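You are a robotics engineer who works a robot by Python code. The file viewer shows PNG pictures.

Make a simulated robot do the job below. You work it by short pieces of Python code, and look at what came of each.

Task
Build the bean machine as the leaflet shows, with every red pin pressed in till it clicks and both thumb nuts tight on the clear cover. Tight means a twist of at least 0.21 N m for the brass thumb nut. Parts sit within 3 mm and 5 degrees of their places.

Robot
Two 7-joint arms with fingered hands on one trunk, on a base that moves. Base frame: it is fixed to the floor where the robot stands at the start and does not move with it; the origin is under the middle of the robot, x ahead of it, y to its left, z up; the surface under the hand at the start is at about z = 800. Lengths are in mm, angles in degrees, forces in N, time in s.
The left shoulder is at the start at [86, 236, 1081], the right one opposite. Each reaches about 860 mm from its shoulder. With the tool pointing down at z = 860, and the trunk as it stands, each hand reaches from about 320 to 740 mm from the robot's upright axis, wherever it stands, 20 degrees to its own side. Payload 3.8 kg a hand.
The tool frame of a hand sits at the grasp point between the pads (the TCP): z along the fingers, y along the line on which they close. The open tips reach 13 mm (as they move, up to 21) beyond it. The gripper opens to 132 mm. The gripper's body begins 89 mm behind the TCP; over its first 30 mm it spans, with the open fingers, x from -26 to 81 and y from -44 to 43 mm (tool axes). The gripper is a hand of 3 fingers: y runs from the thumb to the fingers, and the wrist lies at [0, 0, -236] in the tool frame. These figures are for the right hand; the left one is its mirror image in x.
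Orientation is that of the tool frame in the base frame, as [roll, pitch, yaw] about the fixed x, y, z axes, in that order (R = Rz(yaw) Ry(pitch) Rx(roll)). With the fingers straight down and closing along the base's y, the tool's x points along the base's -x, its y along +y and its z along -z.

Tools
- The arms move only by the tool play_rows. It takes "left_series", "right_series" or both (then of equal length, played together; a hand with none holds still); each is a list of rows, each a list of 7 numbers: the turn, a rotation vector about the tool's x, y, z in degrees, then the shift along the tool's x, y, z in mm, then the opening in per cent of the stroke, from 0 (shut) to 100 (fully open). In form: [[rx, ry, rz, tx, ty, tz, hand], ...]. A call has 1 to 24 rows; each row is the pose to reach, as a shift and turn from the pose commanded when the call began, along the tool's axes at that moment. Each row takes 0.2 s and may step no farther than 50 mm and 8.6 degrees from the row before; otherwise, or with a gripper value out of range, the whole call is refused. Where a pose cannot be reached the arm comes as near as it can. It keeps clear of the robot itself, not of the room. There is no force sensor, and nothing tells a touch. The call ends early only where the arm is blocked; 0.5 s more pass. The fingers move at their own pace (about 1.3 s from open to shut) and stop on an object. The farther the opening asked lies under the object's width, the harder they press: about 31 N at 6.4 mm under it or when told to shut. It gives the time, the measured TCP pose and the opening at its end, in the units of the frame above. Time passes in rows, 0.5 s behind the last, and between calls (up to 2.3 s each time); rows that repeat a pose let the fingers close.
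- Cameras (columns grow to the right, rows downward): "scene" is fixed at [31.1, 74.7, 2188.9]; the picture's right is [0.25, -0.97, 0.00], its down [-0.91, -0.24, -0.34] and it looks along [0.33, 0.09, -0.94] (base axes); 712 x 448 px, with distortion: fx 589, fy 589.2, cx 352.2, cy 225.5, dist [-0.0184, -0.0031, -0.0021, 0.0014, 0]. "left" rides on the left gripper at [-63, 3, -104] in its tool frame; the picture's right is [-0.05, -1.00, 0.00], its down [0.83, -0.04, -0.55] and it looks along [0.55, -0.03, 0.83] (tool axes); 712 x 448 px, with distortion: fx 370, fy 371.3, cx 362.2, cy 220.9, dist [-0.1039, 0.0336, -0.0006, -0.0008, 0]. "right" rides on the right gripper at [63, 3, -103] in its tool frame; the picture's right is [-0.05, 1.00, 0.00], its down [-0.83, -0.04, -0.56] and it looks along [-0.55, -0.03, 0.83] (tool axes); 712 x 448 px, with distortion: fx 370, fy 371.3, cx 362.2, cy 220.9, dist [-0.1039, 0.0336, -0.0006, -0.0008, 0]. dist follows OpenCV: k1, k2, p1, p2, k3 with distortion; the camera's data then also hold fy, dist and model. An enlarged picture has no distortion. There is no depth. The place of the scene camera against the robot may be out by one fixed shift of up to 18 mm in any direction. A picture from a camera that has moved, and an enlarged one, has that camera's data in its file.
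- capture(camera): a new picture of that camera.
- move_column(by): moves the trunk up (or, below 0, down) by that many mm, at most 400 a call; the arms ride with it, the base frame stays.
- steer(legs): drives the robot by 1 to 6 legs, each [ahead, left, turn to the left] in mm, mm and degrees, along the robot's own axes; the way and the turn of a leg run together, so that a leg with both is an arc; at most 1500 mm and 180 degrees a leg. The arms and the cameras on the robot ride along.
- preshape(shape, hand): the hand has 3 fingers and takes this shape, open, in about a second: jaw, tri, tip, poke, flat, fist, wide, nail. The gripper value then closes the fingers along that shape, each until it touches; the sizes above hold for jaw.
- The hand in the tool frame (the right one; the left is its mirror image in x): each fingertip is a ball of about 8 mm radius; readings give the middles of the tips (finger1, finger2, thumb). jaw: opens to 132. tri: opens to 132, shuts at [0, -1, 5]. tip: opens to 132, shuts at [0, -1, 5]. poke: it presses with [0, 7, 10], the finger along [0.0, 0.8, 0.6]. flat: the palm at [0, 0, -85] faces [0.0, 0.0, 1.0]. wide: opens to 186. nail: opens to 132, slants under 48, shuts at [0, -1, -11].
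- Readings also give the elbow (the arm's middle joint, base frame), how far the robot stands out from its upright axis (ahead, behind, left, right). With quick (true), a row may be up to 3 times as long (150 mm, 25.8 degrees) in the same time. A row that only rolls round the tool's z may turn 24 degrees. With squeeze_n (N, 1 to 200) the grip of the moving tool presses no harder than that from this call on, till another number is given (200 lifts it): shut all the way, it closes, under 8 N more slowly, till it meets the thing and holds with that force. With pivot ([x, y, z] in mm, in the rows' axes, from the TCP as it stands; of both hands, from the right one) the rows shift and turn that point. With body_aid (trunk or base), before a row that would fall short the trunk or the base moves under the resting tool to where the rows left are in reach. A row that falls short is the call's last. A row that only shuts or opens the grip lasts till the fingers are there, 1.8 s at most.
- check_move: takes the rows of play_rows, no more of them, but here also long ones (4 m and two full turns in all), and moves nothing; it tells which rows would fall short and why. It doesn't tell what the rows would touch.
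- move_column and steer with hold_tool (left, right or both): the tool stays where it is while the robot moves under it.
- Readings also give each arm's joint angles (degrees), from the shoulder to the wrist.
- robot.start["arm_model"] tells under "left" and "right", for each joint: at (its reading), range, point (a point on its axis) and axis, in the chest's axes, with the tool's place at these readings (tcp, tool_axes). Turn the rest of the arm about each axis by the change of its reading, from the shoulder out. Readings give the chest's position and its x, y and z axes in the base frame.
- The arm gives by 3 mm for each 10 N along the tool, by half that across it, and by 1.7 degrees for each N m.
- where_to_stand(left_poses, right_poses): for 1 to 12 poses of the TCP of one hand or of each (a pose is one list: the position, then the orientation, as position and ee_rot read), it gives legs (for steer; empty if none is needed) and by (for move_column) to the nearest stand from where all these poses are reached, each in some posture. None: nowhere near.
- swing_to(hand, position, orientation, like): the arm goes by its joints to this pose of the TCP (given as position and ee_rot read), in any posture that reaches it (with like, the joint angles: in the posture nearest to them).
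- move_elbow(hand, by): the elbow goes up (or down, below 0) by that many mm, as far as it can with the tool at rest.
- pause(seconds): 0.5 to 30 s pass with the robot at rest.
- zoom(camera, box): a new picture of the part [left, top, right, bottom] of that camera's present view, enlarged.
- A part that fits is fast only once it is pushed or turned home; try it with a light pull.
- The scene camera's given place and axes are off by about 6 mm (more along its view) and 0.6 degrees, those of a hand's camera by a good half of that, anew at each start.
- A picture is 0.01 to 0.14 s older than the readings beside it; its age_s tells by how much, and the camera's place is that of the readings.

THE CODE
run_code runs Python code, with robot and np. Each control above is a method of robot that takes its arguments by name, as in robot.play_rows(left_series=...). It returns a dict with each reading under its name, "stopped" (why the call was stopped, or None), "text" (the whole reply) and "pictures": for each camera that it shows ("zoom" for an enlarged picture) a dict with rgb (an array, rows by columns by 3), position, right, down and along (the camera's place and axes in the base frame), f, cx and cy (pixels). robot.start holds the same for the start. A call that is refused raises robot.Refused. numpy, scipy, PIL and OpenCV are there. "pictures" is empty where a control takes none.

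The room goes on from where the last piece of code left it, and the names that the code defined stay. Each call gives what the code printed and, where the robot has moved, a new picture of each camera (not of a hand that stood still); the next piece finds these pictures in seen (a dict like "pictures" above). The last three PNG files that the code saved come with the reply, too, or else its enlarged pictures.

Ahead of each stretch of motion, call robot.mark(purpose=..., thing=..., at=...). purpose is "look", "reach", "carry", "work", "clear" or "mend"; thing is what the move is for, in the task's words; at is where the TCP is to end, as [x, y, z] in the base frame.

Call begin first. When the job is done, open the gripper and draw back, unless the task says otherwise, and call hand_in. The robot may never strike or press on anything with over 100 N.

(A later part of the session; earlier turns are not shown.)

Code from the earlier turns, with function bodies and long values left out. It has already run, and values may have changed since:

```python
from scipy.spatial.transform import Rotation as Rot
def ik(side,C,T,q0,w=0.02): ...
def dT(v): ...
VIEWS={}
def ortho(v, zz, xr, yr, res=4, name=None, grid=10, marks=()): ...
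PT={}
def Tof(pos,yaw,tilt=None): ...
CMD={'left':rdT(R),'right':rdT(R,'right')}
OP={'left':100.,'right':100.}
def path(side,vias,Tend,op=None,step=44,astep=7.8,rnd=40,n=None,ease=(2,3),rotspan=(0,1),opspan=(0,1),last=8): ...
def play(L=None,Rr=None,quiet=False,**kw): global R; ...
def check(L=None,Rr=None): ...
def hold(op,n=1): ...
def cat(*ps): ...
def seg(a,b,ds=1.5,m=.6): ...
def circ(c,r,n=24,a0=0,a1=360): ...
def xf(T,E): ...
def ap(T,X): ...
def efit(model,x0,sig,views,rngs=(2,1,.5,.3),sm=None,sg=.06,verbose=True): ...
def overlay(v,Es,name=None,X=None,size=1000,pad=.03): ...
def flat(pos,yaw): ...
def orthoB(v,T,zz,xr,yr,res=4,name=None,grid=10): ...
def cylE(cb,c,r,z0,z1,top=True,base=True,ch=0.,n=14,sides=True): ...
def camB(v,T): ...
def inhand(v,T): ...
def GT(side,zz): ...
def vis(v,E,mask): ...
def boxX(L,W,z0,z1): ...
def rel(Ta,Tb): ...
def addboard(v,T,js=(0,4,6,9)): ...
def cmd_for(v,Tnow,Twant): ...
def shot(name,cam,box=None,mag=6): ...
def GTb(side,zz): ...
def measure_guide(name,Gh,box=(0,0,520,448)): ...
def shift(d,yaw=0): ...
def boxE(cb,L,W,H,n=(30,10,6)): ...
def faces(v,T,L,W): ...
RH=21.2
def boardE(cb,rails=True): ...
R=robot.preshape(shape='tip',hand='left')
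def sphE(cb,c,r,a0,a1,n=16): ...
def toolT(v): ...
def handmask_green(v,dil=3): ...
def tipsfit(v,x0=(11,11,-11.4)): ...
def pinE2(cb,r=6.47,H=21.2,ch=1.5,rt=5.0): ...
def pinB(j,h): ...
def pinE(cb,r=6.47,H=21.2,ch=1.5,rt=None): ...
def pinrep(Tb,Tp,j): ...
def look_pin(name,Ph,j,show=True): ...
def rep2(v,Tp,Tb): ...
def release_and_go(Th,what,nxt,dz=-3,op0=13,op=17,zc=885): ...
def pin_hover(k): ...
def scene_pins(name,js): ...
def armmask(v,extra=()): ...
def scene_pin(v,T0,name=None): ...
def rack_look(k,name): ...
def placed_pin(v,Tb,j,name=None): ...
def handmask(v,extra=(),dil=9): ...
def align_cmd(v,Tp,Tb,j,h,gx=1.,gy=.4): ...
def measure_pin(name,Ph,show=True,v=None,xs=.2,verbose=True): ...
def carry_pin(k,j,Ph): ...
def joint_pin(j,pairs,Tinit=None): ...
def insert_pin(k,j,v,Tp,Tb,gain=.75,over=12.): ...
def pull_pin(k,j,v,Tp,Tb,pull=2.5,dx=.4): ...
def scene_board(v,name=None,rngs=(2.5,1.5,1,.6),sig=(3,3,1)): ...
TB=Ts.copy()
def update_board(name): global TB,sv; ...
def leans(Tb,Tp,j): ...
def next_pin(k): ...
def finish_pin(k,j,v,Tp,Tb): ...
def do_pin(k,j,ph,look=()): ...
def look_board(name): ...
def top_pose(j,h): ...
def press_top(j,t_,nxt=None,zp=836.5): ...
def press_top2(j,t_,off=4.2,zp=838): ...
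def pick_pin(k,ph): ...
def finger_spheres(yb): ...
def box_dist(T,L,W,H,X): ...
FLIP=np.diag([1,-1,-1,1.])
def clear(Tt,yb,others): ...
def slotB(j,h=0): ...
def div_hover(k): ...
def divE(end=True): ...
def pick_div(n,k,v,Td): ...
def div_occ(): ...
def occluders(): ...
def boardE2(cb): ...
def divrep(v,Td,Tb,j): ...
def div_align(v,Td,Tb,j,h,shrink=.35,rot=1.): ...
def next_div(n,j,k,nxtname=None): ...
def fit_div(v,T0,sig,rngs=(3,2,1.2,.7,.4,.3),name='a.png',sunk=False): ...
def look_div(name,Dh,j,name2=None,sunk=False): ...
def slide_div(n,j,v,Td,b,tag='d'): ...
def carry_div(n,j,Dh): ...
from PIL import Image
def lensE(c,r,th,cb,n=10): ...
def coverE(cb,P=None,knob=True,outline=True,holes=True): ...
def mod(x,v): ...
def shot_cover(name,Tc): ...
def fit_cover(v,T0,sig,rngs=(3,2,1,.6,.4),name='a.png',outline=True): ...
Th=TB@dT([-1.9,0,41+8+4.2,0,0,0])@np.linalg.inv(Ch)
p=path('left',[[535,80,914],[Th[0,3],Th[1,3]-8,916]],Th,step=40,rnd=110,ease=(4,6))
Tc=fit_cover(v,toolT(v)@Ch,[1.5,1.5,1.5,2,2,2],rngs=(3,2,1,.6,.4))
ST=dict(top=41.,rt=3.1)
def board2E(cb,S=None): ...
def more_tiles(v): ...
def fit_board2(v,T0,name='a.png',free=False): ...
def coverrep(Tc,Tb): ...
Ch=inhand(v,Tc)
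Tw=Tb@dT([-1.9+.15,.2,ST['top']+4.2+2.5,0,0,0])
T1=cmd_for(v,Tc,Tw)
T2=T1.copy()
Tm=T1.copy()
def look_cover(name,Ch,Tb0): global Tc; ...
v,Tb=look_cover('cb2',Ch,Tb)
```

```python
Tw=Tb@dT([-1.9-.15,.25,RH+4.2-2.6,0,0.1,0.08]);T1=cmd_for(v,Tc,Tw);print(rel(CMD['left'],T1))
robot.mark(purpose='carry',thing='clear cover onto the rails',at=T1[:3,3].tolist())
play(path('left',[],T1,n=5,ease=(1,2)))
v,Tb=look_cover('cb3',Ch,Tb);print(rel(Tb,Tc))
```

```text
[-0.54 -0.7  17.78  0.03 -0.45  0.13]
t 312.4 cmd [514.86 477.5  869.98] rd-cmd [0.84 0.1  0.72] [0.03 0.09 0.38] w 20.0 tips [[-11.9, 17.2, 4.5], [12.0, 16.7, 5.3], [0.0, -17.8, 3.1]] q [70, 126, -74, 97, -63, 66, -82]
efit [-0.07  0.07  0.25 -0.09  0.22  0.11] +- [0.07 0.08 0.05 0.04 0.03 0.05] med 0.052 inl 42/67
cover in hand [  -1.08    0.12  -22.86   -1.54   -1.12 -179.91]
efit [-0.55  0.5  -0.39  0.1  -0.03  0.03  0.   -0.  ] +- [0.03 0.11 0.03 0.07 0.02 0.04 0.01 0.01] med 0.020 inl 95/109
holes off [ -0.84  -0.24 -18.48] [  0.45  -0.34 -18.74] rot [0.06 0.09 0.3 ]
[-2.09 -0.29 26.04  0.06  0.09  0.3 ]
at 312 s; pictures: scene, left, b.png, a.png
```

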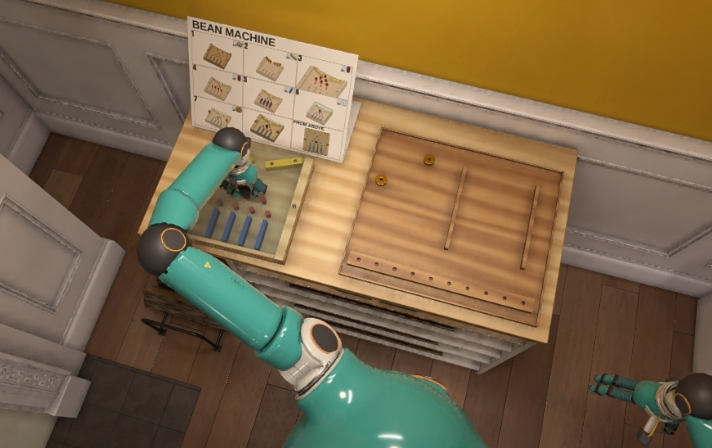

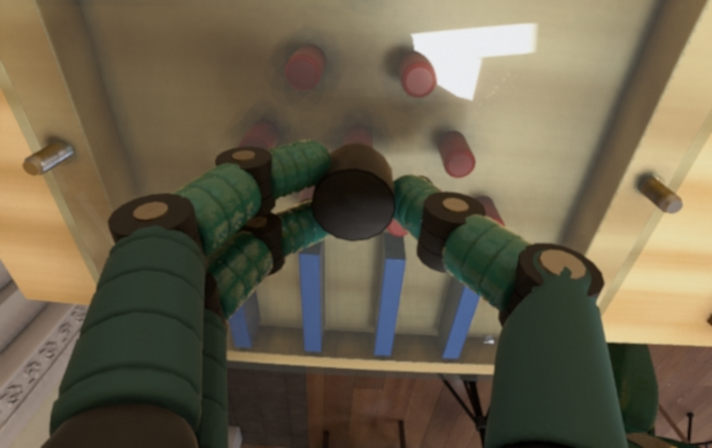

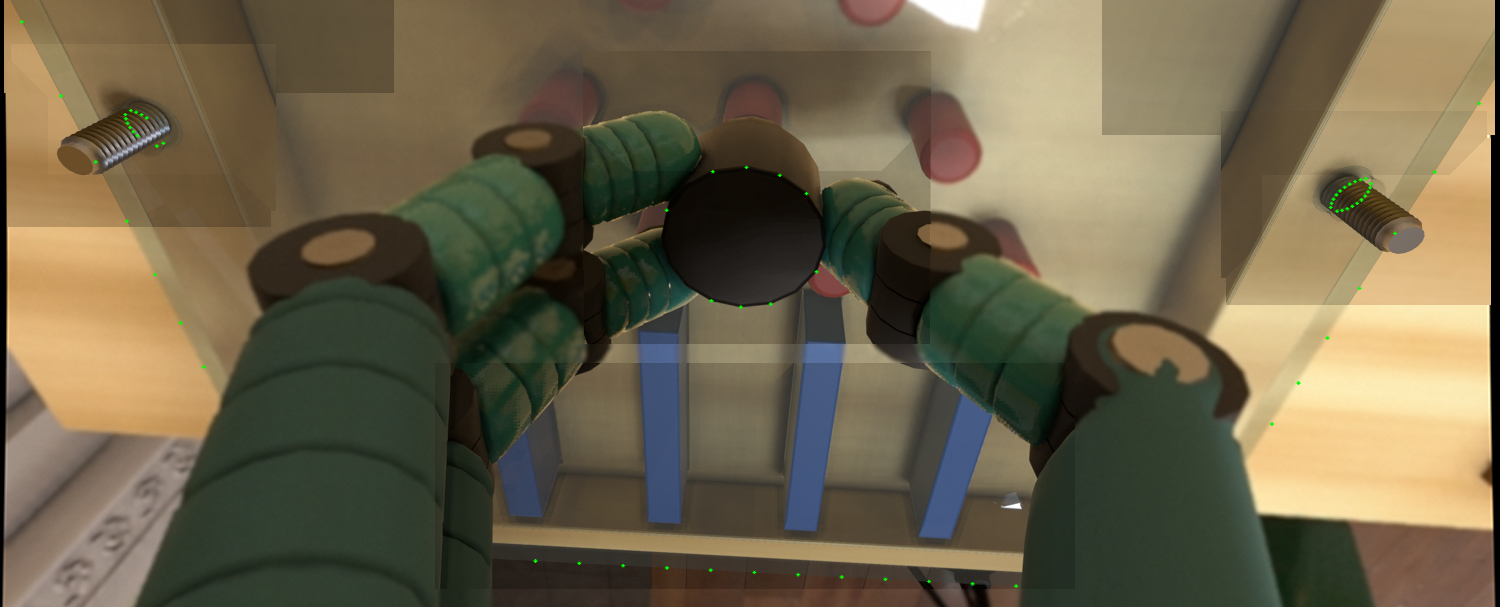

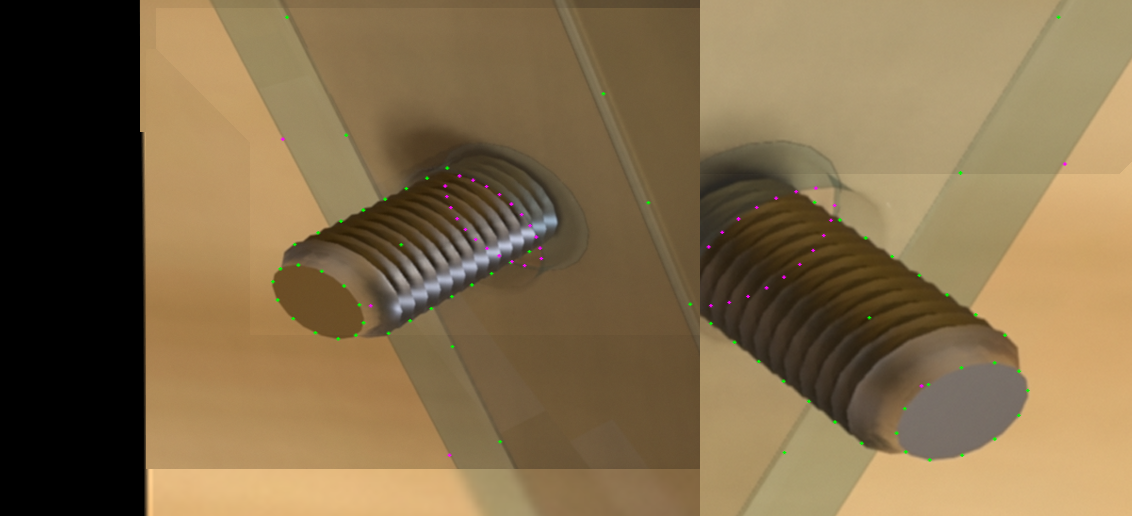

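```python
sn=shot('sn0','scene',[365,140,450,200]);ims=[]
for vv in (sn,VIEWS['l2'],VIEWS['l3'],VIEWS['r0']):
    print(vv.T()[:3,3])
    ims.append(np.vstack([ortho(vv,822.6,(PT[k][0]-25,PT[k][0]+20),(PT[k][1]-22,PT[k][1]+22),8,None,10) for k in('nA','nB')]))
Image.fromarray(np.hstack(ims)).save('a.png')
```

```text
[  23.17   81.07 2194.21]
[799.08 172.7  992.28]
[804.46 173.27 932.64]
[ 310.67  -17.1  1139.39]
at 312 s; pictures: a.png
```

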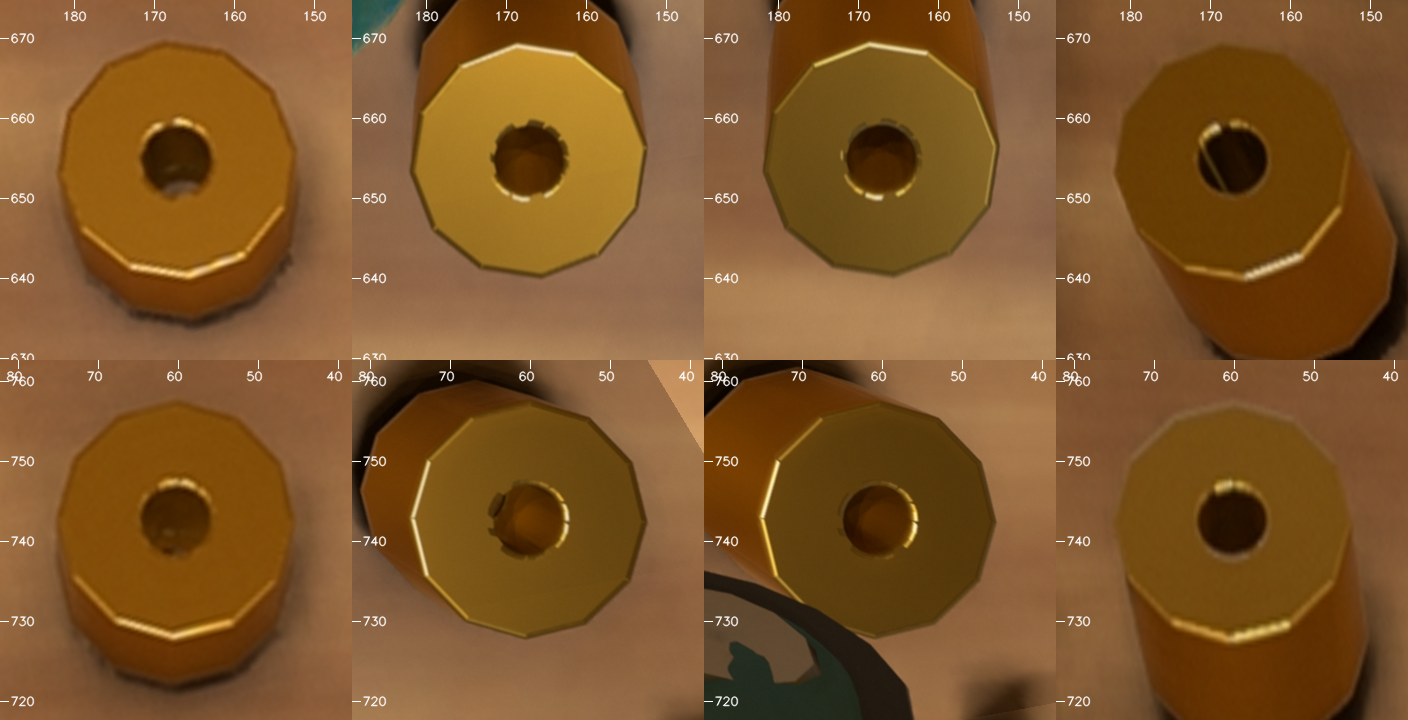

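```python
ims=[]
for k in VIEWS:
    vv=VIEWS[k]
    for n_ in('nA','nB'):
        c=np.array(PT[n_]);u=vv.px(c[None])[0];T=vv.T();d=c-T[:3,3]
        if d@T[:3,2]>0 and 20<u[0]<690 and 20<u[1]<430 and np.abs(vv.norm(c[None])).max()<1.1:
            el=np.degrees(np.arctan2(-d[2],np.hypot(*d[:2])))
            if el<45: print(k,n_,round(el),round(np.linalg.norm(d)),u.round(),len(vv.tiles))
a=robot.zoom(camera='scene',box=[200,100,250,131])['pictures']['zoom']['rgb'];Image.fromarray(a).save('b.png')
for k,n_ in(('r0','nA'),('r0','nB'),('l3','nA'),('l3','nB')):
    c=np.array(PT[n_]);vv=VIEWS[k];im=overlay(vv,[circ(c,14.5,12),circ(c-[0,0,12],14.5,12),circ(c-[0,0,15.8],9,12)],None,size=450,pad=.015);ims.append(np.pad(im,((0,460-im.shape[0]),(0,460-im.shape[1]),(0,0))))
Image.fromarray(np.vstack([np.hstack(ims[:2]),np.hstack(ims[2:])])).save('a.png')
```

```text
r0 nA 39 503 [525. 306.] 16
r0 nB 36 541 [435. 355.] 16
r1 nB 33 584 [624. 312.] 12
l3 nA 36 186 [316. 355.] 5
l3 nB 41 169 [618. 241.] 5
l10 nA 45 218 [534. 254.] 6
l10 nB 29 318 [488. 397.] 6
l11 nA 25 344 [250. 429.] 20
dk3 nA 42 213 [ 41. 171.] 4
at 312 s; pictures: b.png, a.png
```

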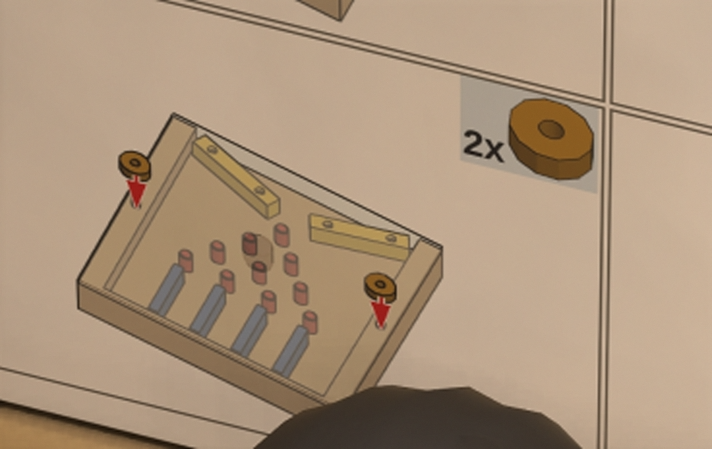

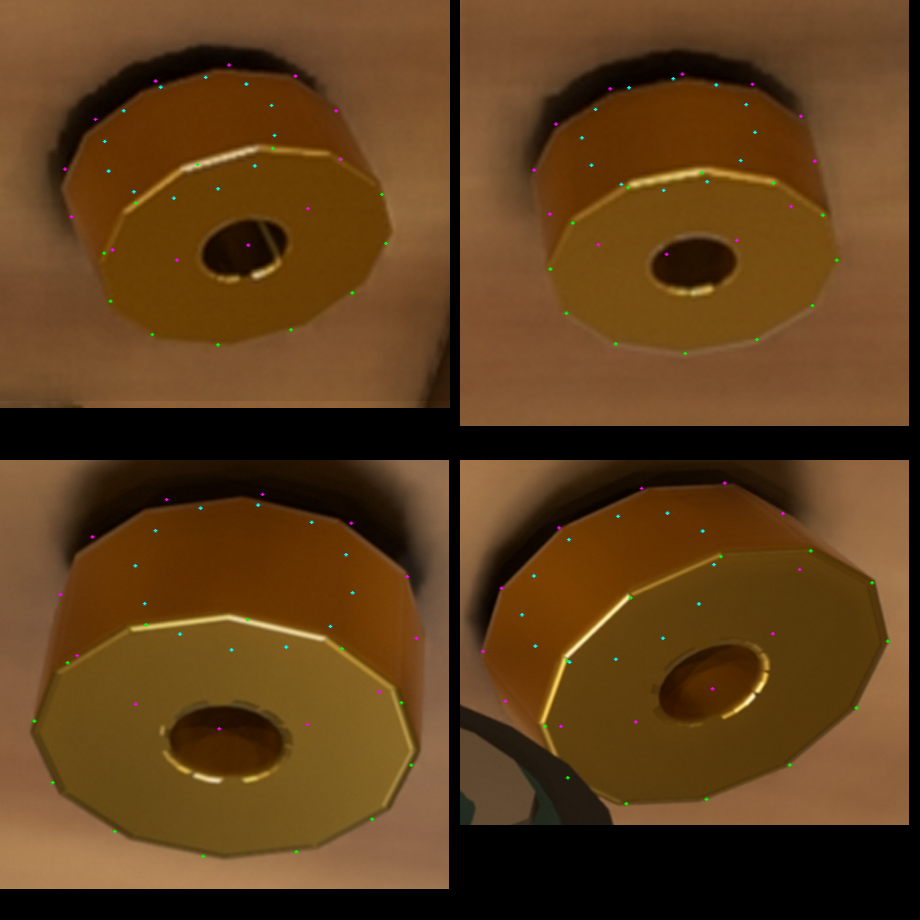

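```python
ims=[]
for k,n_ in(('l10','nB'),('l11','nA'),('r1','nB'),('l2','nA')):
    c=np.array(PT[n_]);vv=VIEWS[k];im=overlay(vv,[circ(c,14.5,4),circ(c-[0,0,15.8],9,4)],None,size=450,pad=.02);im=(255*(im/255.)**.6).astype(np.uint8);ims.append(np.pad(im,((0,460-im.shape[0]),(0,460-im.shape[1]),(0,0))))
Image.fromarray(np.vstack([np.hstack(ims[:2]),np.hstack(ims[2:])])).save('a.png')
print([ (j['range'],j['at']) for j in robot.start['arm_model']['left']['joints']] if 'joints' in robot.start['arm_model']['left'] else robot.start['arm_model']['left'])
print(R['text'])
```

```text
{'at': [102.21, 104.75, -38.08, 112.75, -59.85, 115.16, -45.17], 'range': [[-66.0, 170.0], [-23.0, 147.0], [-147.0, 147.0], [2.0, 144.0], [-164.0, 164.0], [-115.0, 115.0], [-172.0, 172.0]], 'point': [[20.0, 173.9, 0.0], [39.9, 235.6, 23.6], [44.0, 327.7, 53.0], [66.3, 533.9, 146.8], [109.1, 495.9, 228.4], [187.2, 367.1, 363.6], [211.7, 367.0, 314.4]], 'axis': [[0.0, -0.9553, -0.2955], [-0.2116, -0.2888, 0.9337], [-0.0416, -0.9518, -0.3039], [0.8991, 0.0969, -0.4268], [-0.3857, 0.6365, -0.668], [0.6305, 0.7104, 0.3128], [-0.4457, 0.0015, 0.8952]], 'slides': [False, False, False, False, False, False, False], 'tcp': [292.5, 366.7, 152.0], 'tool_axes': [[-0.8952, -0.0016, -0.4457], [-0.0007, 1.0, -0.002], [0.4457, -0.0015, -0.8952]]}
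t: 312.4
left_position: [515.7, 477.6, 870.7]
left_ee_rot: [178.4, -1.1, -179.2]
left_grip_width: 20.0
left_shape: tip
left_fingertips: [[-11.9, 17.2, 4.5], [12.0, 16.7, 5.3], [0.0, -17.8, 3.1]]
left_joint angles: [70.5, 126.5, -74.0, 96.7, -62.8, 66.3, -82.4]
left_elbow: [243.4, 474.1, 1221.2]
right_position: [220.5, -421.0, 1030.6]
right_ee_rot: [180.0, 0.0, 160.1]
right_grip_width: 131.9
right_shape: jaw
right_fingertips: [[12.5, 73.8, 5.4], [-11.1, 74.3, 4.7], [0.2, -74.8, 3.8]]
right_joint angles: [106.0, 106.8, -49.2, 127.1, 120.8, -102.7, -37.1]
right_elbow: [-33.1, -557.4, 1182.5]
left joints allow a turn about the tool's z of: [90.0, -290.0]
trunk travel left (down, up): [-381.0, 100.0]
robot x, y, heading: [-1.4, -2.0, -19.4]
stands out: [413.0, 280.0, 684.0, 608.0]
chest position: [36.7, -13.1, 1079.6]
chest axes: [[0.8456, -0.3024, -0.4399], [0.3367, 0.9416, -0.0001], [0.4142, -0.148, 0.898]]
at 312 s; pictures: a.png
```

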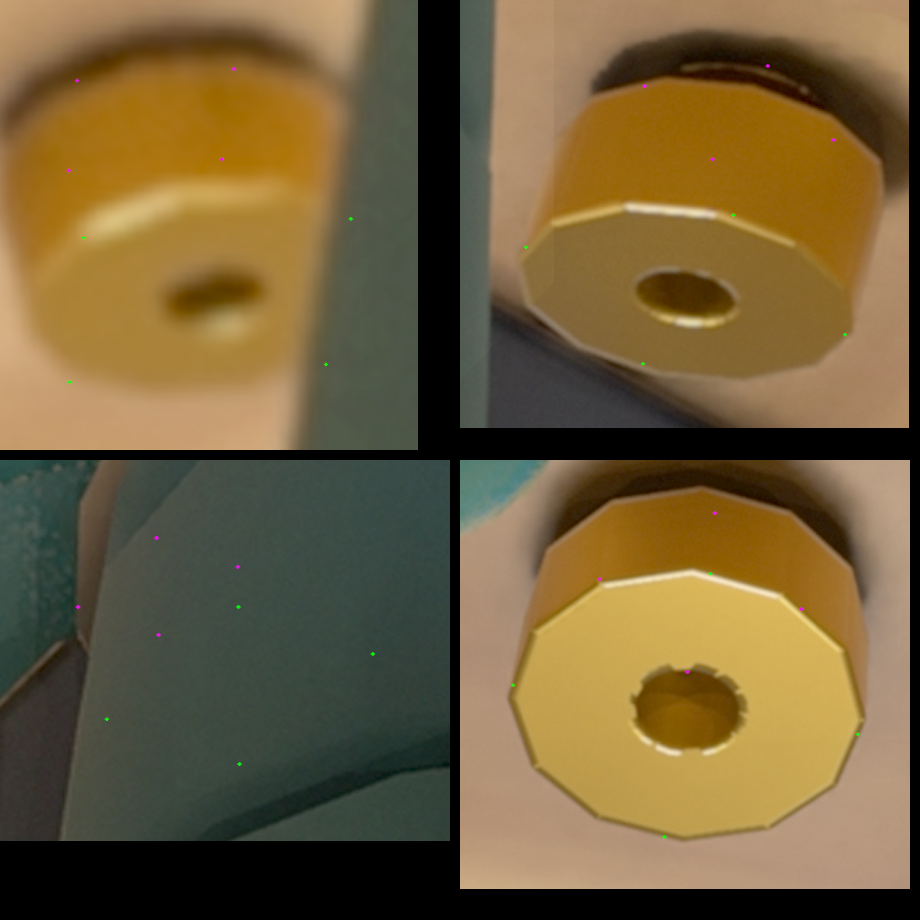

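```python
NU=dict(R=14.75,h=11.8,rb=4.35,H=15.9,zt=-.25)
def nutE(cb,P=None,bore=True):
    P=P or NU;an=np.radians(np.arange(13)*30);c=np.c_[np.cos(an),np.sin(an)]*P['R'];E=[]
    for i in range(12):
        n=np.array([np.cos(an[i]+np.pi/12),np.sin(an[i]+np.pi/12)]);f=(np.array(cb[:2])-14.25*n)@n/np.linalg.norm(cb)
        if f<-.05: E.append(seg([*c[i],P['zt']],[*c[i+1],P['zt']],4,1.2))
        if f>.12: E.append(seg([*c[i],-P['h']],[*c[i+1],-P['h']],4,1.2))
    if bore: E.append(circ([0,0,-.2],P['rb'],10))
    return np.vstack(E)
NT={}
for k,yw in(('nA',5.5),('nB',0)):
    T0=flat(PT[k],yw);ks=['R','h','rb']
    def mod(x,v): return xf(T0@dT([x[0],x[1],x[2],0,0,x[3]]),nutE(camB(v,T0),{**NU,**{q:NU[q]+d for q,d in zip(ks,x[4:])}}))
    x,sd=efit(mod,np.zeros(7),[1,1,1,3,.5,.5,.5],[sn,VIEWS['l2'],VIEWS['l3'],VIEWS['r0']],rngs=(1,.7,.5,.4),sg=.1);NT[k]=T0@dT([x[0],x[1],x[2],0,0,x[3]]);print(rel(np.eye(4),NT[k]))
C=np.eye(4);C[:3,:3]=np.array(R['chest axes']).T;C[:3,3]=R['chest position']
def sim(p,q=None):
    q=np.array(R['left_joint angles']) if q is None else q;Q=[]
    for T in p[0]: q,e=ik('left',C,T,q);Q.append(np.r_[q,e])
    return np.array(Q)
def pathY(vias,pos,yaw0,yaw1,op=None,step=44,astep=8.2,rnd=40,ease=(2,3),rotspan=(0,1),opspan=(0,1),tilt1=None,n=None):
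    """like path, for turns of any size about the vertical"""
    T0=CMD['left'];Tend=T0.copy();Tend[:3,3]=pos;R1=Tof(pos,yaw1)[:3,:3] if tilt1 is None else tilt1
    Rz=lambda a:Rot.from_euler('z',a,degrees=True).as_matrix();rv=Rot.from_matrix(T0[:3,:3].T@Rz(yaw0-yaw1)@R1).as_rotvec()
    for N in range(n or 2,90):
        Ts,ops=path('left',vias,Tend,op,step,rnd=rnd,n=N,ease=ease,opspan=opspan)
        if len(Ts)!=N: continue
        t=np.arange(1,N+1)/N;k=np.arange(N);w=np.minimum(1,np.minimum((k+1)/2,(N-k)/2))*((t>rotspan[0])&(t<=rotspan[1]+1e-9));u=np.cumsum(w)/max(w.sum(),1e-9)
        if w.sum()>0 and np.diff(np.r_[0,u]).max()*abs(yaw1-yaw0)<=astep: break
    for T,a in zip(Ts,u): T[:3,:3]=Rz(a*(yaw1-yaw0))@T0[:3,:3]@Rot.from_rotvec(rv*a).as_matrix()
    return Ts,ops
c=CMD['left'][:3,3];Hh=NT['nA'][:3,3]+[0,0,22]
p=pathY([[c[0],c[1],930],[Hh[0]-25,Hh[1]+40,925]],Hh,180.8,380.5,op=32,rnd=45,rotspan=(.08,.96));Q=sim(p);print(len(p[0]));print(Q[::3].round());check(p)
```

```text
efit [ 0.01 -0.07  0.05  0.48  0.27 -0.56 -0.05] +- [0.03 0.03 0.05 0.6  0.04 0.1  0.05] med 0.046 inl 167/212
[654.71 167.16 822.65   0.     0.     5.98]
efit [ 0.02  0.06 -0.02 -1.32  0.26 -0.57 -0.08] +- [0.03 0.03 0.06 0.65 0.04 0.11 0.05] med 0.077 inl 146/212
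[742.6   60.36 822.59   0.     0.    -1.32]
29
[[ 71. 127. -74.  97. -63.  67. -83.   0.]
 [ 70. 129. -68.  95. -61.  74. -67.   0.]
 [ 69. 126. -59.  96. -62.  78. -36.   0.]
 [ 68. 120. -52.  97. -65.  81.  -4.   0.]
 [ 69. 113. -46.  97. -70.  86.  28.   0.]
 [ 74. 104. -44.  96. -76.  91.  59.   0.]
 [ 80.  95. -44.  94. -81.  96.  89.   0.]
 [ 85.  87. -46.  91. -86.  98. 117.   0.]
 [ 85.  81. -49.  88. -90.  96. 142.   0.]
 [ 84.  77. -50.  85. -92.  94. 158.   0.]]
left hand would fall short: row 21, 22, 23, 24 (row 21: joint 7 at its end (1 is at the shoulder); short by 2.0 mm and 45.0 degrees; another posture of the arm reaches the last pose; with body_aid the robot looks for a place from which the rows are in reach)
left fingertips at the last pose, as now bent (base frame): [[651.0, 147.0, 839.0], [673.0, 156.0, 839.0], [650.0, 184.0, 841.0]]
at 312 s; pictures: scene
```

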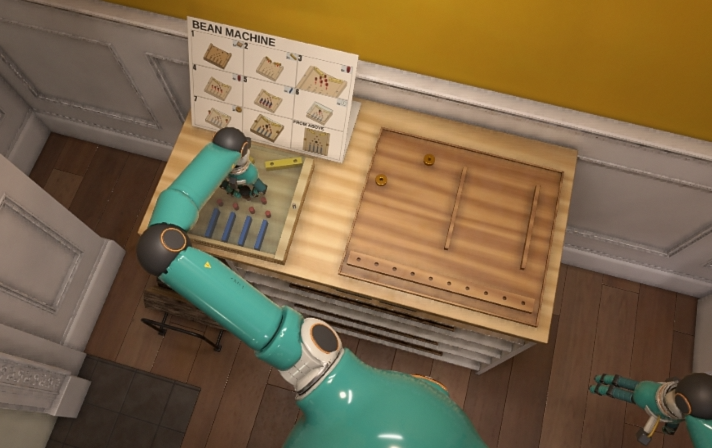

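```python
NU.update(R=15.0,h=11.25,rb=4.3)
def rows_of(side,Ts,ops):
    T0=CMD[side];out=[];prev=np.zeros(3)
    for T,o in zip(Ts,ops):
        D=np.linalg.inv(T0)@T;r=np.degrees(Rot.from_matrix(D[:3,:3]).as_rotvec());a=np.linalg.norm(r)
        if a>1e-6: r=min([r*(a+360*k)/a for k in(-2,-1,0,1)],key=lambda q:np.linalg.norm(q-prev))
        prev=r;out.append([*r.tolist(),*D[:3,3].tolist(),float(o)])
    return out
c=CMD['left'][:3,3];Hh=NT['nA'][:3,3]+[0,0,22];YAW=351.0
OP['left']=32
p=pathY([[c[0],c[1],932],[Hh[0]-25,Hh[1]+40,915]],Hh,180.8,YAW,op=32,rnd=45,rotspan=(.05,1),astep=8.3,ease=(1,3));print(len(p[0]));print(np.round([T[:3,3] for T in p[0]]).tolist())
pp=cat(hold(32),p);check(pp)
```

```text
23
[[515.0, 478.0, 880.0], [515.0, 477.0, 900.0], [518.0, 470.0, 918.0], [525.0, 454.0, 928.0], [532.0, 436.0, 929.0], [540.0, 418.0, 928.0], [548.0, 400.0, 927.0], [556.0, 381.0, 926.0], [563.0, 363.0, 925.0], [571.0, 345.0, 924.0], [579.0, 327.0, 923.0], [587.0, 308.0, 921.0], [594.0, 290.0, 920.0], [602.0, 272.0, 919.0], [610.0, 254.0, 918.0], [618.0, 236.0, 916.0], [626.0, 218.0, 910.0], [633.0, 203.0, 900.0], [640.0, 191.0, 886.0], [646.0, 181.0, 869.0], [650.0, 174.0, 857.0], [653.0, 170.0, 849.0], [655.0, 167.0, 845.0]]
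every row is in reach
left fingertips at the last pose, as now bent (base frame): [[641.0, 152.0, 839.0], [665.0, 149.0, 839.0], [659.0, 185.0, 841.0]]
at 312 s; pictures: scene
```

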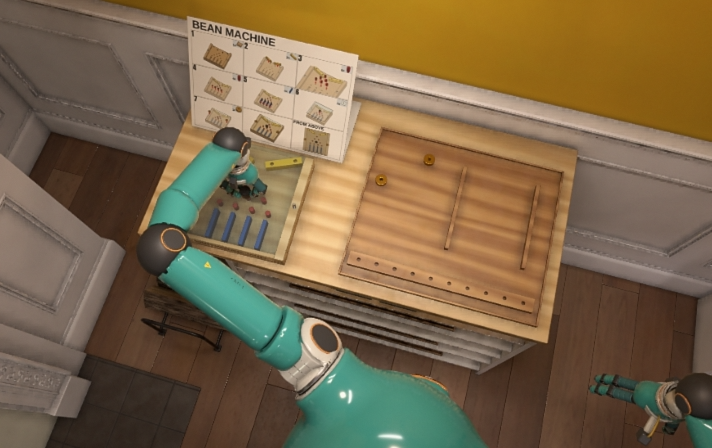

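```python
robot.mark(purpose='clear',thing='clear cover',at=[515.,477.,900.])
play(hold(32),quiet=True)
robot.mark(purpose='reach',thing='brass thumb nut 1',at=Hh.tolist())
play(p)
def fit_nut(v,T0,sig,rngs=(3,2,1,.6,.4,.3),name='a.png',bore=True):
    E=nutE(camB(v,T0),bore=bore);E=E[vis(v,xf(T0,E),handmask_green(v))]
    x,sd=efit(lambda x,v:xf(T0@dT(x),E),np.zeros(6),sig,[v],rngs=rngs,sg=.05);T=T0@dT(x)
    if name: overlay(v,[xf(T,E)],name,size=800,pad=.06)
    print('nut in hand',rel(FLIP,inhand(v,T)));return T
v=shot('nk1','left',[300,130,419,260],6);Tn=fit_nut(v,NT['nA'],[3,3,1.5,.3,.3,2]);update_board('sbc')
Image.fromarray(orthoB(sv,TB,26,(-150,150),(-150,150),4,None,20)).save('b.png')
```

```text
t 318.8 cmd [654.71 167.16 844.65] rd-cmd [ 0.49 -0.26 -0.25] [-0.02 -0.1   0.4 ] w 41.7 tips [[-12.7, 28.9, 5.4], [12.4, 28.7, 5.3], [0.5, -29.8, 3.9]] q [85, 77, -52, 85, -92, 92, 129]
efit [-1.56 -0.13  0.23  0.01 -0.11 -0.07] +- [0.1  0.04 0.17 0.25 0.26 0.54] med 0.018 inl 45/54
nut in hand [ -0.36   0.07 -20.48  -0.11   0.07  14.66]
efit [-0.03  0.01 -0.  ] +- [0.04 0.04 0.02] med 0.135 inl 73/152
board moved [-0.03  0.01 -0.  ]
at 319 s; pictures: scene, left, a.png, b.png
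```

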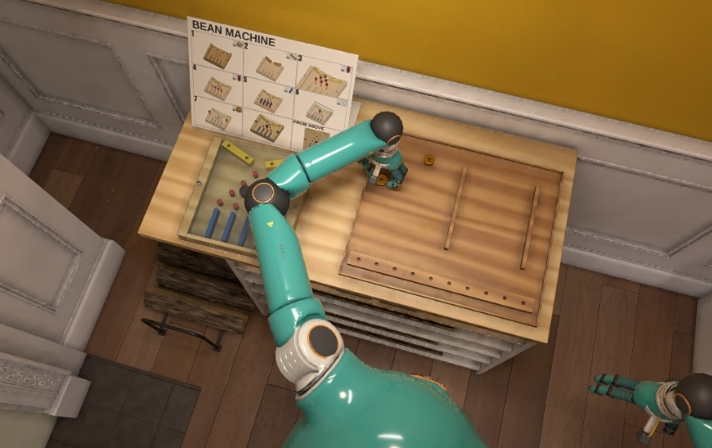

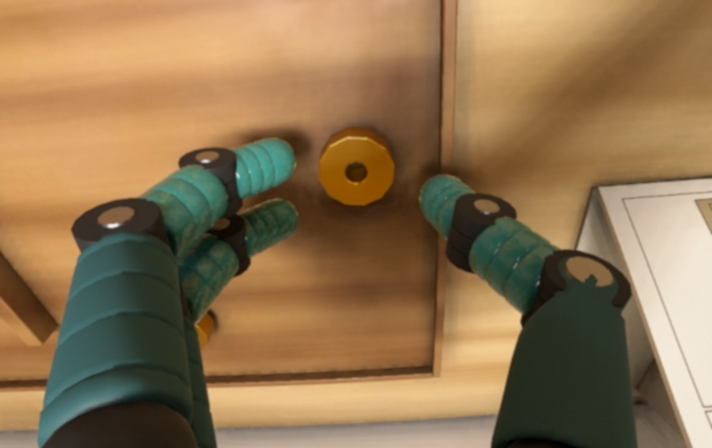

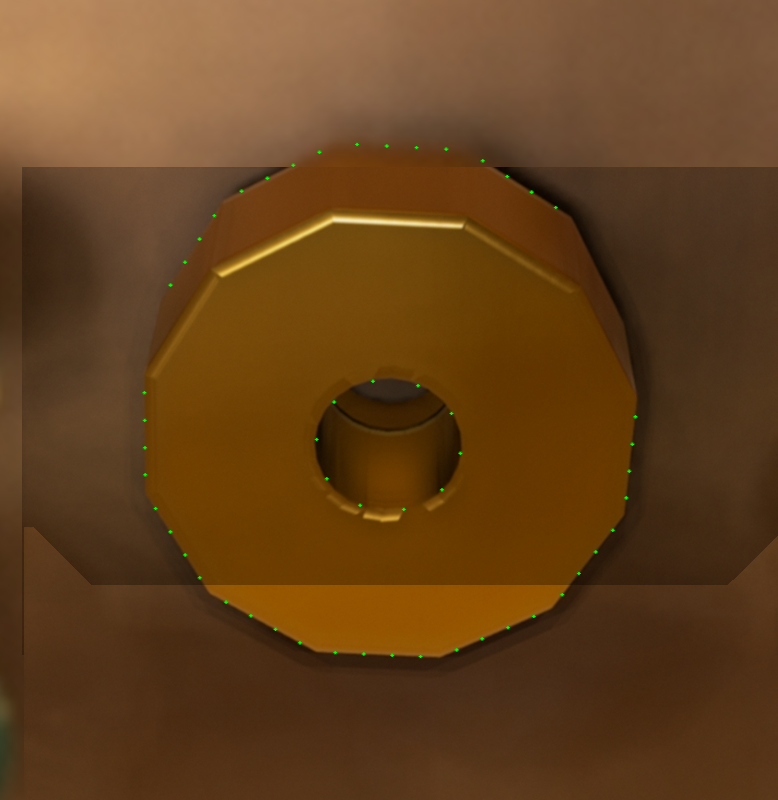

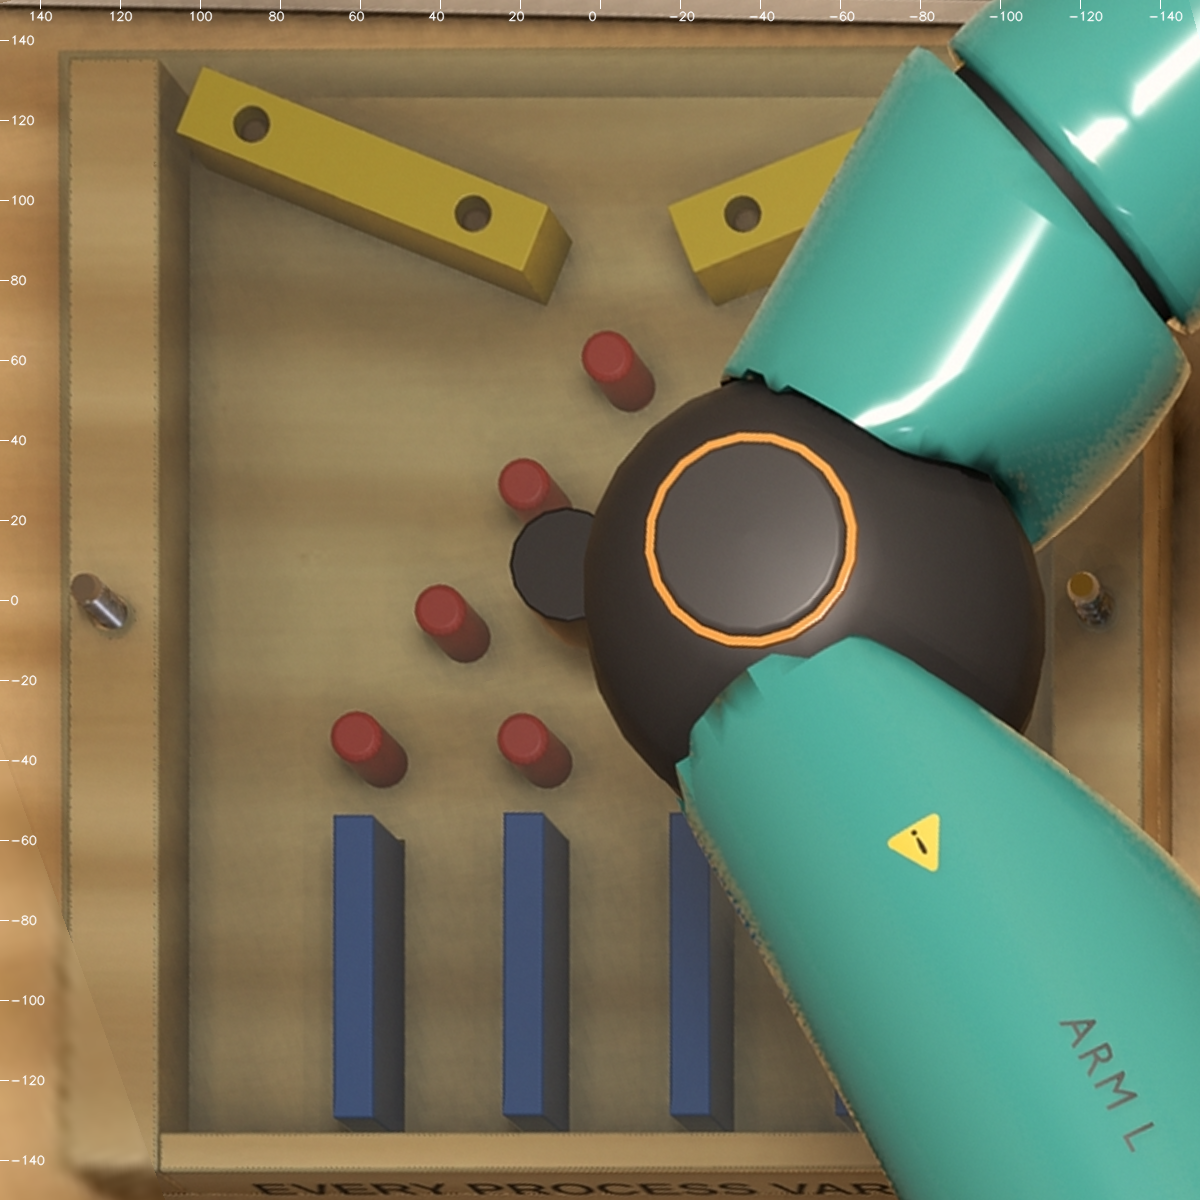

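```python
v.add([400,60,519,135]);v.add([400,230,519,305])
ims=[]
for vv,zz in((v,807),(v,817),(sn,817),(VIEWS['r0'],817)):
    ims.append(ortho(vv,zz,(610,720),(150,230),5,None,10))
Image.fromarray(np.hstack(ims)).save('a.png')
print(ap(toolT(v),R['left_fingertips']))
```

```text
[[636.51 140.08 837.85]
 [661.35 136.46 838.01]
 [658.49 196.08 839.54]]
at 319 s; pictures: a.png
```

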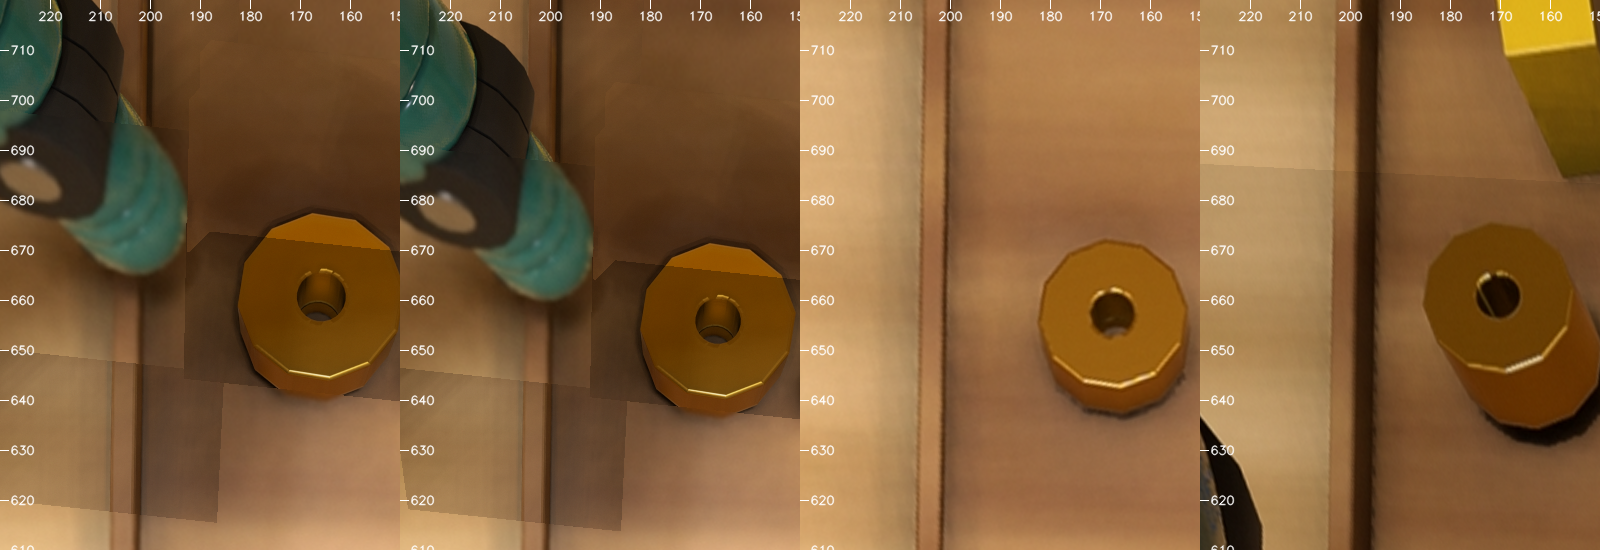

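```python
def pick_nut(n,v,Tn,sq=20,op=26.5):
    ph=inhand(v,Tn)[:3,3];Tg=CMD['left']@dT([.7*ph[0],.8*(ph[1]-.2),ph[2]+.4,0,0,0]);print(ph,Tg[:3,3])
    robot.mark(purpose='reach',thing='brass thumb nut %d'%n,at=Tg[:3,3].tolist())
    p=path('left',[[*Tg[:2,3],CMD['left'][2,3]-7]],Tg,op=op,n=3,ease=(0,1),rnd=3,opspan=(0,.3))
    play(cat(p,([Tg],[0])),squeeze_n=sq)
    v=shot('ng%d'%n,'left',[296,180,415,255],6);v.add([296,150,415,225]);v.add([296,210,415,285]);T=fit_nut(v,Tn,[2,2,2,2,2,2]);return v,T
v,Tn=pick_nut(1,v,Tn);Nh=inhand(v,Tn)
```

```text
[-0.36 -0.07 20.48] [654.49 167.41 823.78]
t 320.9 cmd [654.49 167.41 823.78] rd-cmd [ 1.01  0.09 -0.38] [-0.02 -0.1   0.4 ] w 20.3 tips [[-12.0, 18.2, 5.4], [11.9, 17.1, 5.0], [-0.1, -17.4, 3.3]] q [83, 76, -53, 85, -93, 90, 129]
efit [ 0.74 -1.98  1.7   1.53 -1.67 -2.31] +- [0.11 0.06 0.2  0.55 0.44 0.69] med 0.020 inl 33/43
nut in hand [-1.06 -1.07  1.36  1.42 -1.58 12.32]
at 321 s; pictures: scene, left, a.png
```

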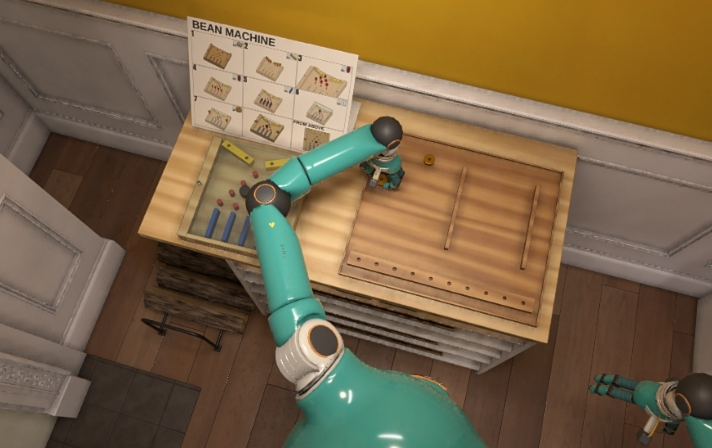

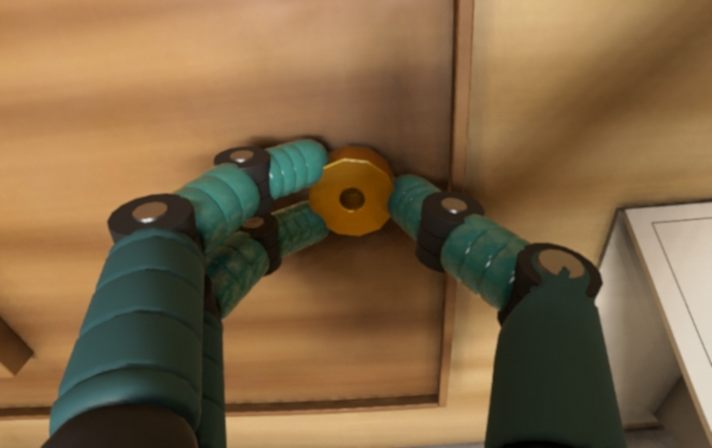

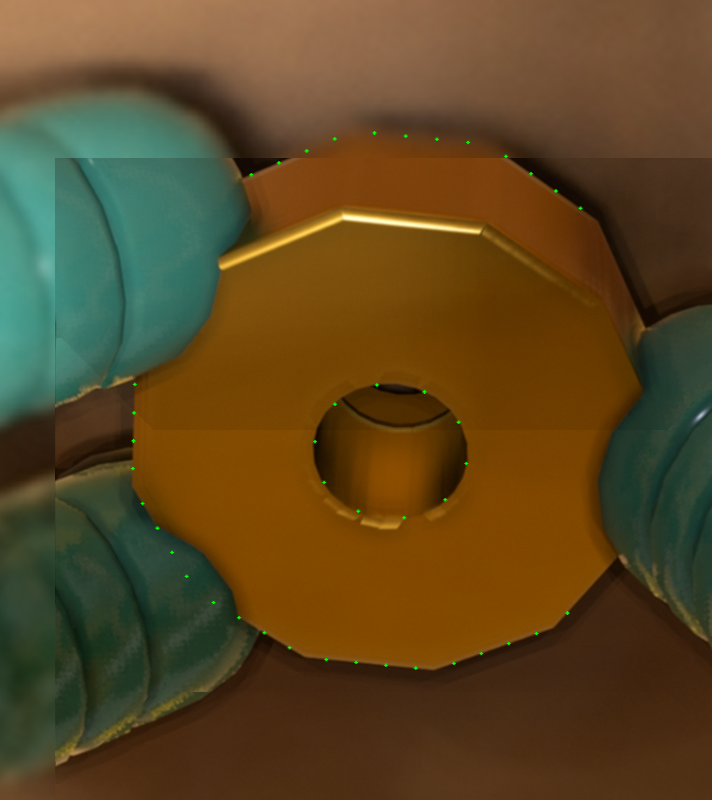

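```python
Rz=lambda a:Rot.from_euler('z',a,degrees=True).as_matrix()
def nut_target(s_,yaw,Nh,gap,Tb=None,gain=.7):
    """TCP pose with the nut level, its underside gap above the stud top"""
    Tb=TB if Tb is None else Tb;e=rel(FLIP,Nh);Nn=FLIP@dT([e[0],e[1],e[2],0,0,0])@dT([0,0,0,gain*Rot.from_matrix(np.linalg.inv(FLIP)[:3,:3]@Nh[:3,:3]).apply([0,0,1])[1]*-57.3,gain*Rot.from_matrix(np.linalg.inv(FLIP)[:3,:3]@Nh[:3,:3]).apply([0,0,1])[0]*57.3,0])
    W=flat(ap(Tb,[[-1.9,s_*123.45,ST['top']+gap+NU['H']]])[0],yaw);return W@np.linalg.inv(Nn)
Th=nut_target(1,445,Nh,12);Th[:3,3]+=[-.8,0,2.3];print(rel(np.eye(4),Th),rel(TB,Th@Nh))
c=CMD['left'][:3,3]
p=pathY([[c[0],c[1],925],[Th[0,3]+6,Th[1,3]-18,925]],Th[:3,3],351,445,rnd=45,rotspan=(.12,.92),astep=8,ease=(3,3),tilt1=Th[:3,:3]);print(len(p[0]));print(np.round([T[:3,3] for T in p[0]]).tolist());check(p);print(sim(p)[::3].round(),sim(p)[-1].round())
```

```text
[513.22 603.77 889.65 178.79   0.87  84.99] [ -2.7  123.46  70.65   0.43  -0.48  96.84]
16
[[654.0, 167.0, 835.0], [654.0, 167.0, 856.0], [654.0, 168.0, 888.0], [647.0, 190.0, 921.0], [634.0, 230.0, 925.0], [621.0, 271.0, 925.0], [608.0, 312.0, 925.0], [595.0, 353.0, 925.0], [581.0, 393.0, 925.0], [568.0, 434.0, 925.0], [555.0, 475.0, 925.0], [542.0, 516.0, 925.0], [529.0, 557.0, 924.0], [519.0, 585.0, 915.0], [515.0, 599.0, 899.0], [513.0, 604.0, 890.0]]
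every row is in reach
left fingertips at the last pose, as now bent (base frame): [[531.0, 590.0, 883.0], [532.0, 614.0, 883.0], [496.0, 605.0, 884.0]]
[[ 84.  77. -52.  85. -93.  91. 129.   0.]
 [ 90.  82. -49.  86. -87. 100. 149.   0.]
 [ 79. 103. -49.  92. -76.  91. 157.   0.]
 [ 73. 120. -60.  89. -64.  79. 158.   0.]
 [ 71. 126. -74.  76. -54.  75. 155.   0.]
 [ 70. 124. -84.  70. -48.  70. 152.   0.]] [ 70. 124. -84.  70. -48.  70. 152.   0.]
at 321 s; pictures: scene
```

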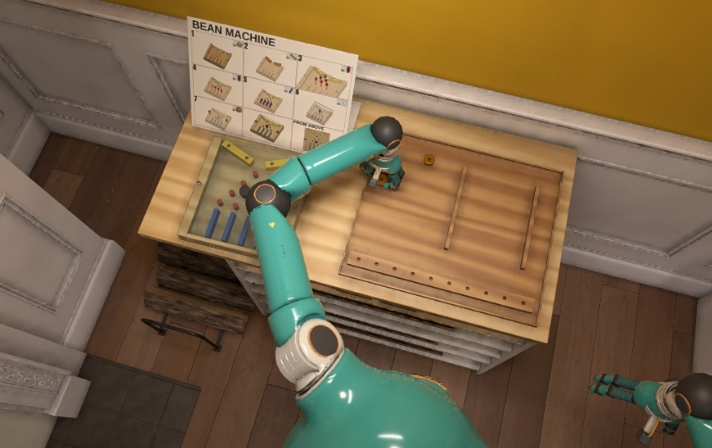

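```python
Th=nut_target(1,450,Nh,12);Th[:3,3]+=[-.8,0,2.3]
p=pathY([[c[0],c[1],912],[Th[0,3]+6,Th[1,3]-18,914]],Th[:3,3],351,450,rnd=45,rotspan=(.12,.95),astep=8,ease=(3,3),tilt1=Th[:3,:3]);check(p)
robot.mark(purpose='carry',thing='brass thumb nut 1',at=Th[:3,3].tolist());play(p);YAW=450
def shot_nut(name,extra=True):
    v=shot(name,'left',[296,180,415,255],6);v.add([296,125,415,200]);v.add([296,70,415,145])
    if extra:
        for b in ([0,30,238,180],[150,20,328,132],[390,30,568,142],[474,40,712,190]): v.add(b)
    return v
v=shot_nut('nh1');Tn=fit_nut(v,toolT(v)@Nh,[1,1,1,2,2,2],rngs=(2,1,.6,.4,.3))
```

```text
every row is in reach
left fingertips at the last pose, as now bent (base frame): [[532.0, 591.0, 883.0], [531.0, 615.0, 883.0], [496.0, 603.0, 884.0]]
t 324.5 cmd [513.12 603.68 889.65] rd-cmd [ 0.58 -1.28 -1.45] [-0.03  0.01 -0.29] w 20.2 tips [[-12.0, 18.2, 5.4], [11.9, 17.1, 5.0], [-0.1, -17.4, 3.3]] q [61, 124, -79, 70, -44, 68, 156]
efit [ 0.28 -0.13 -0.49  0.22  0.21 -0.49] +- [0.08 0.06 0.16 0.46 0.45 0.58] med 0.015 inl 36/43
nut in hand [-0.75 -1.13  0.87  1.65 -1.36 11.83]
at 324 s; pictures: scene, left, a.png
```

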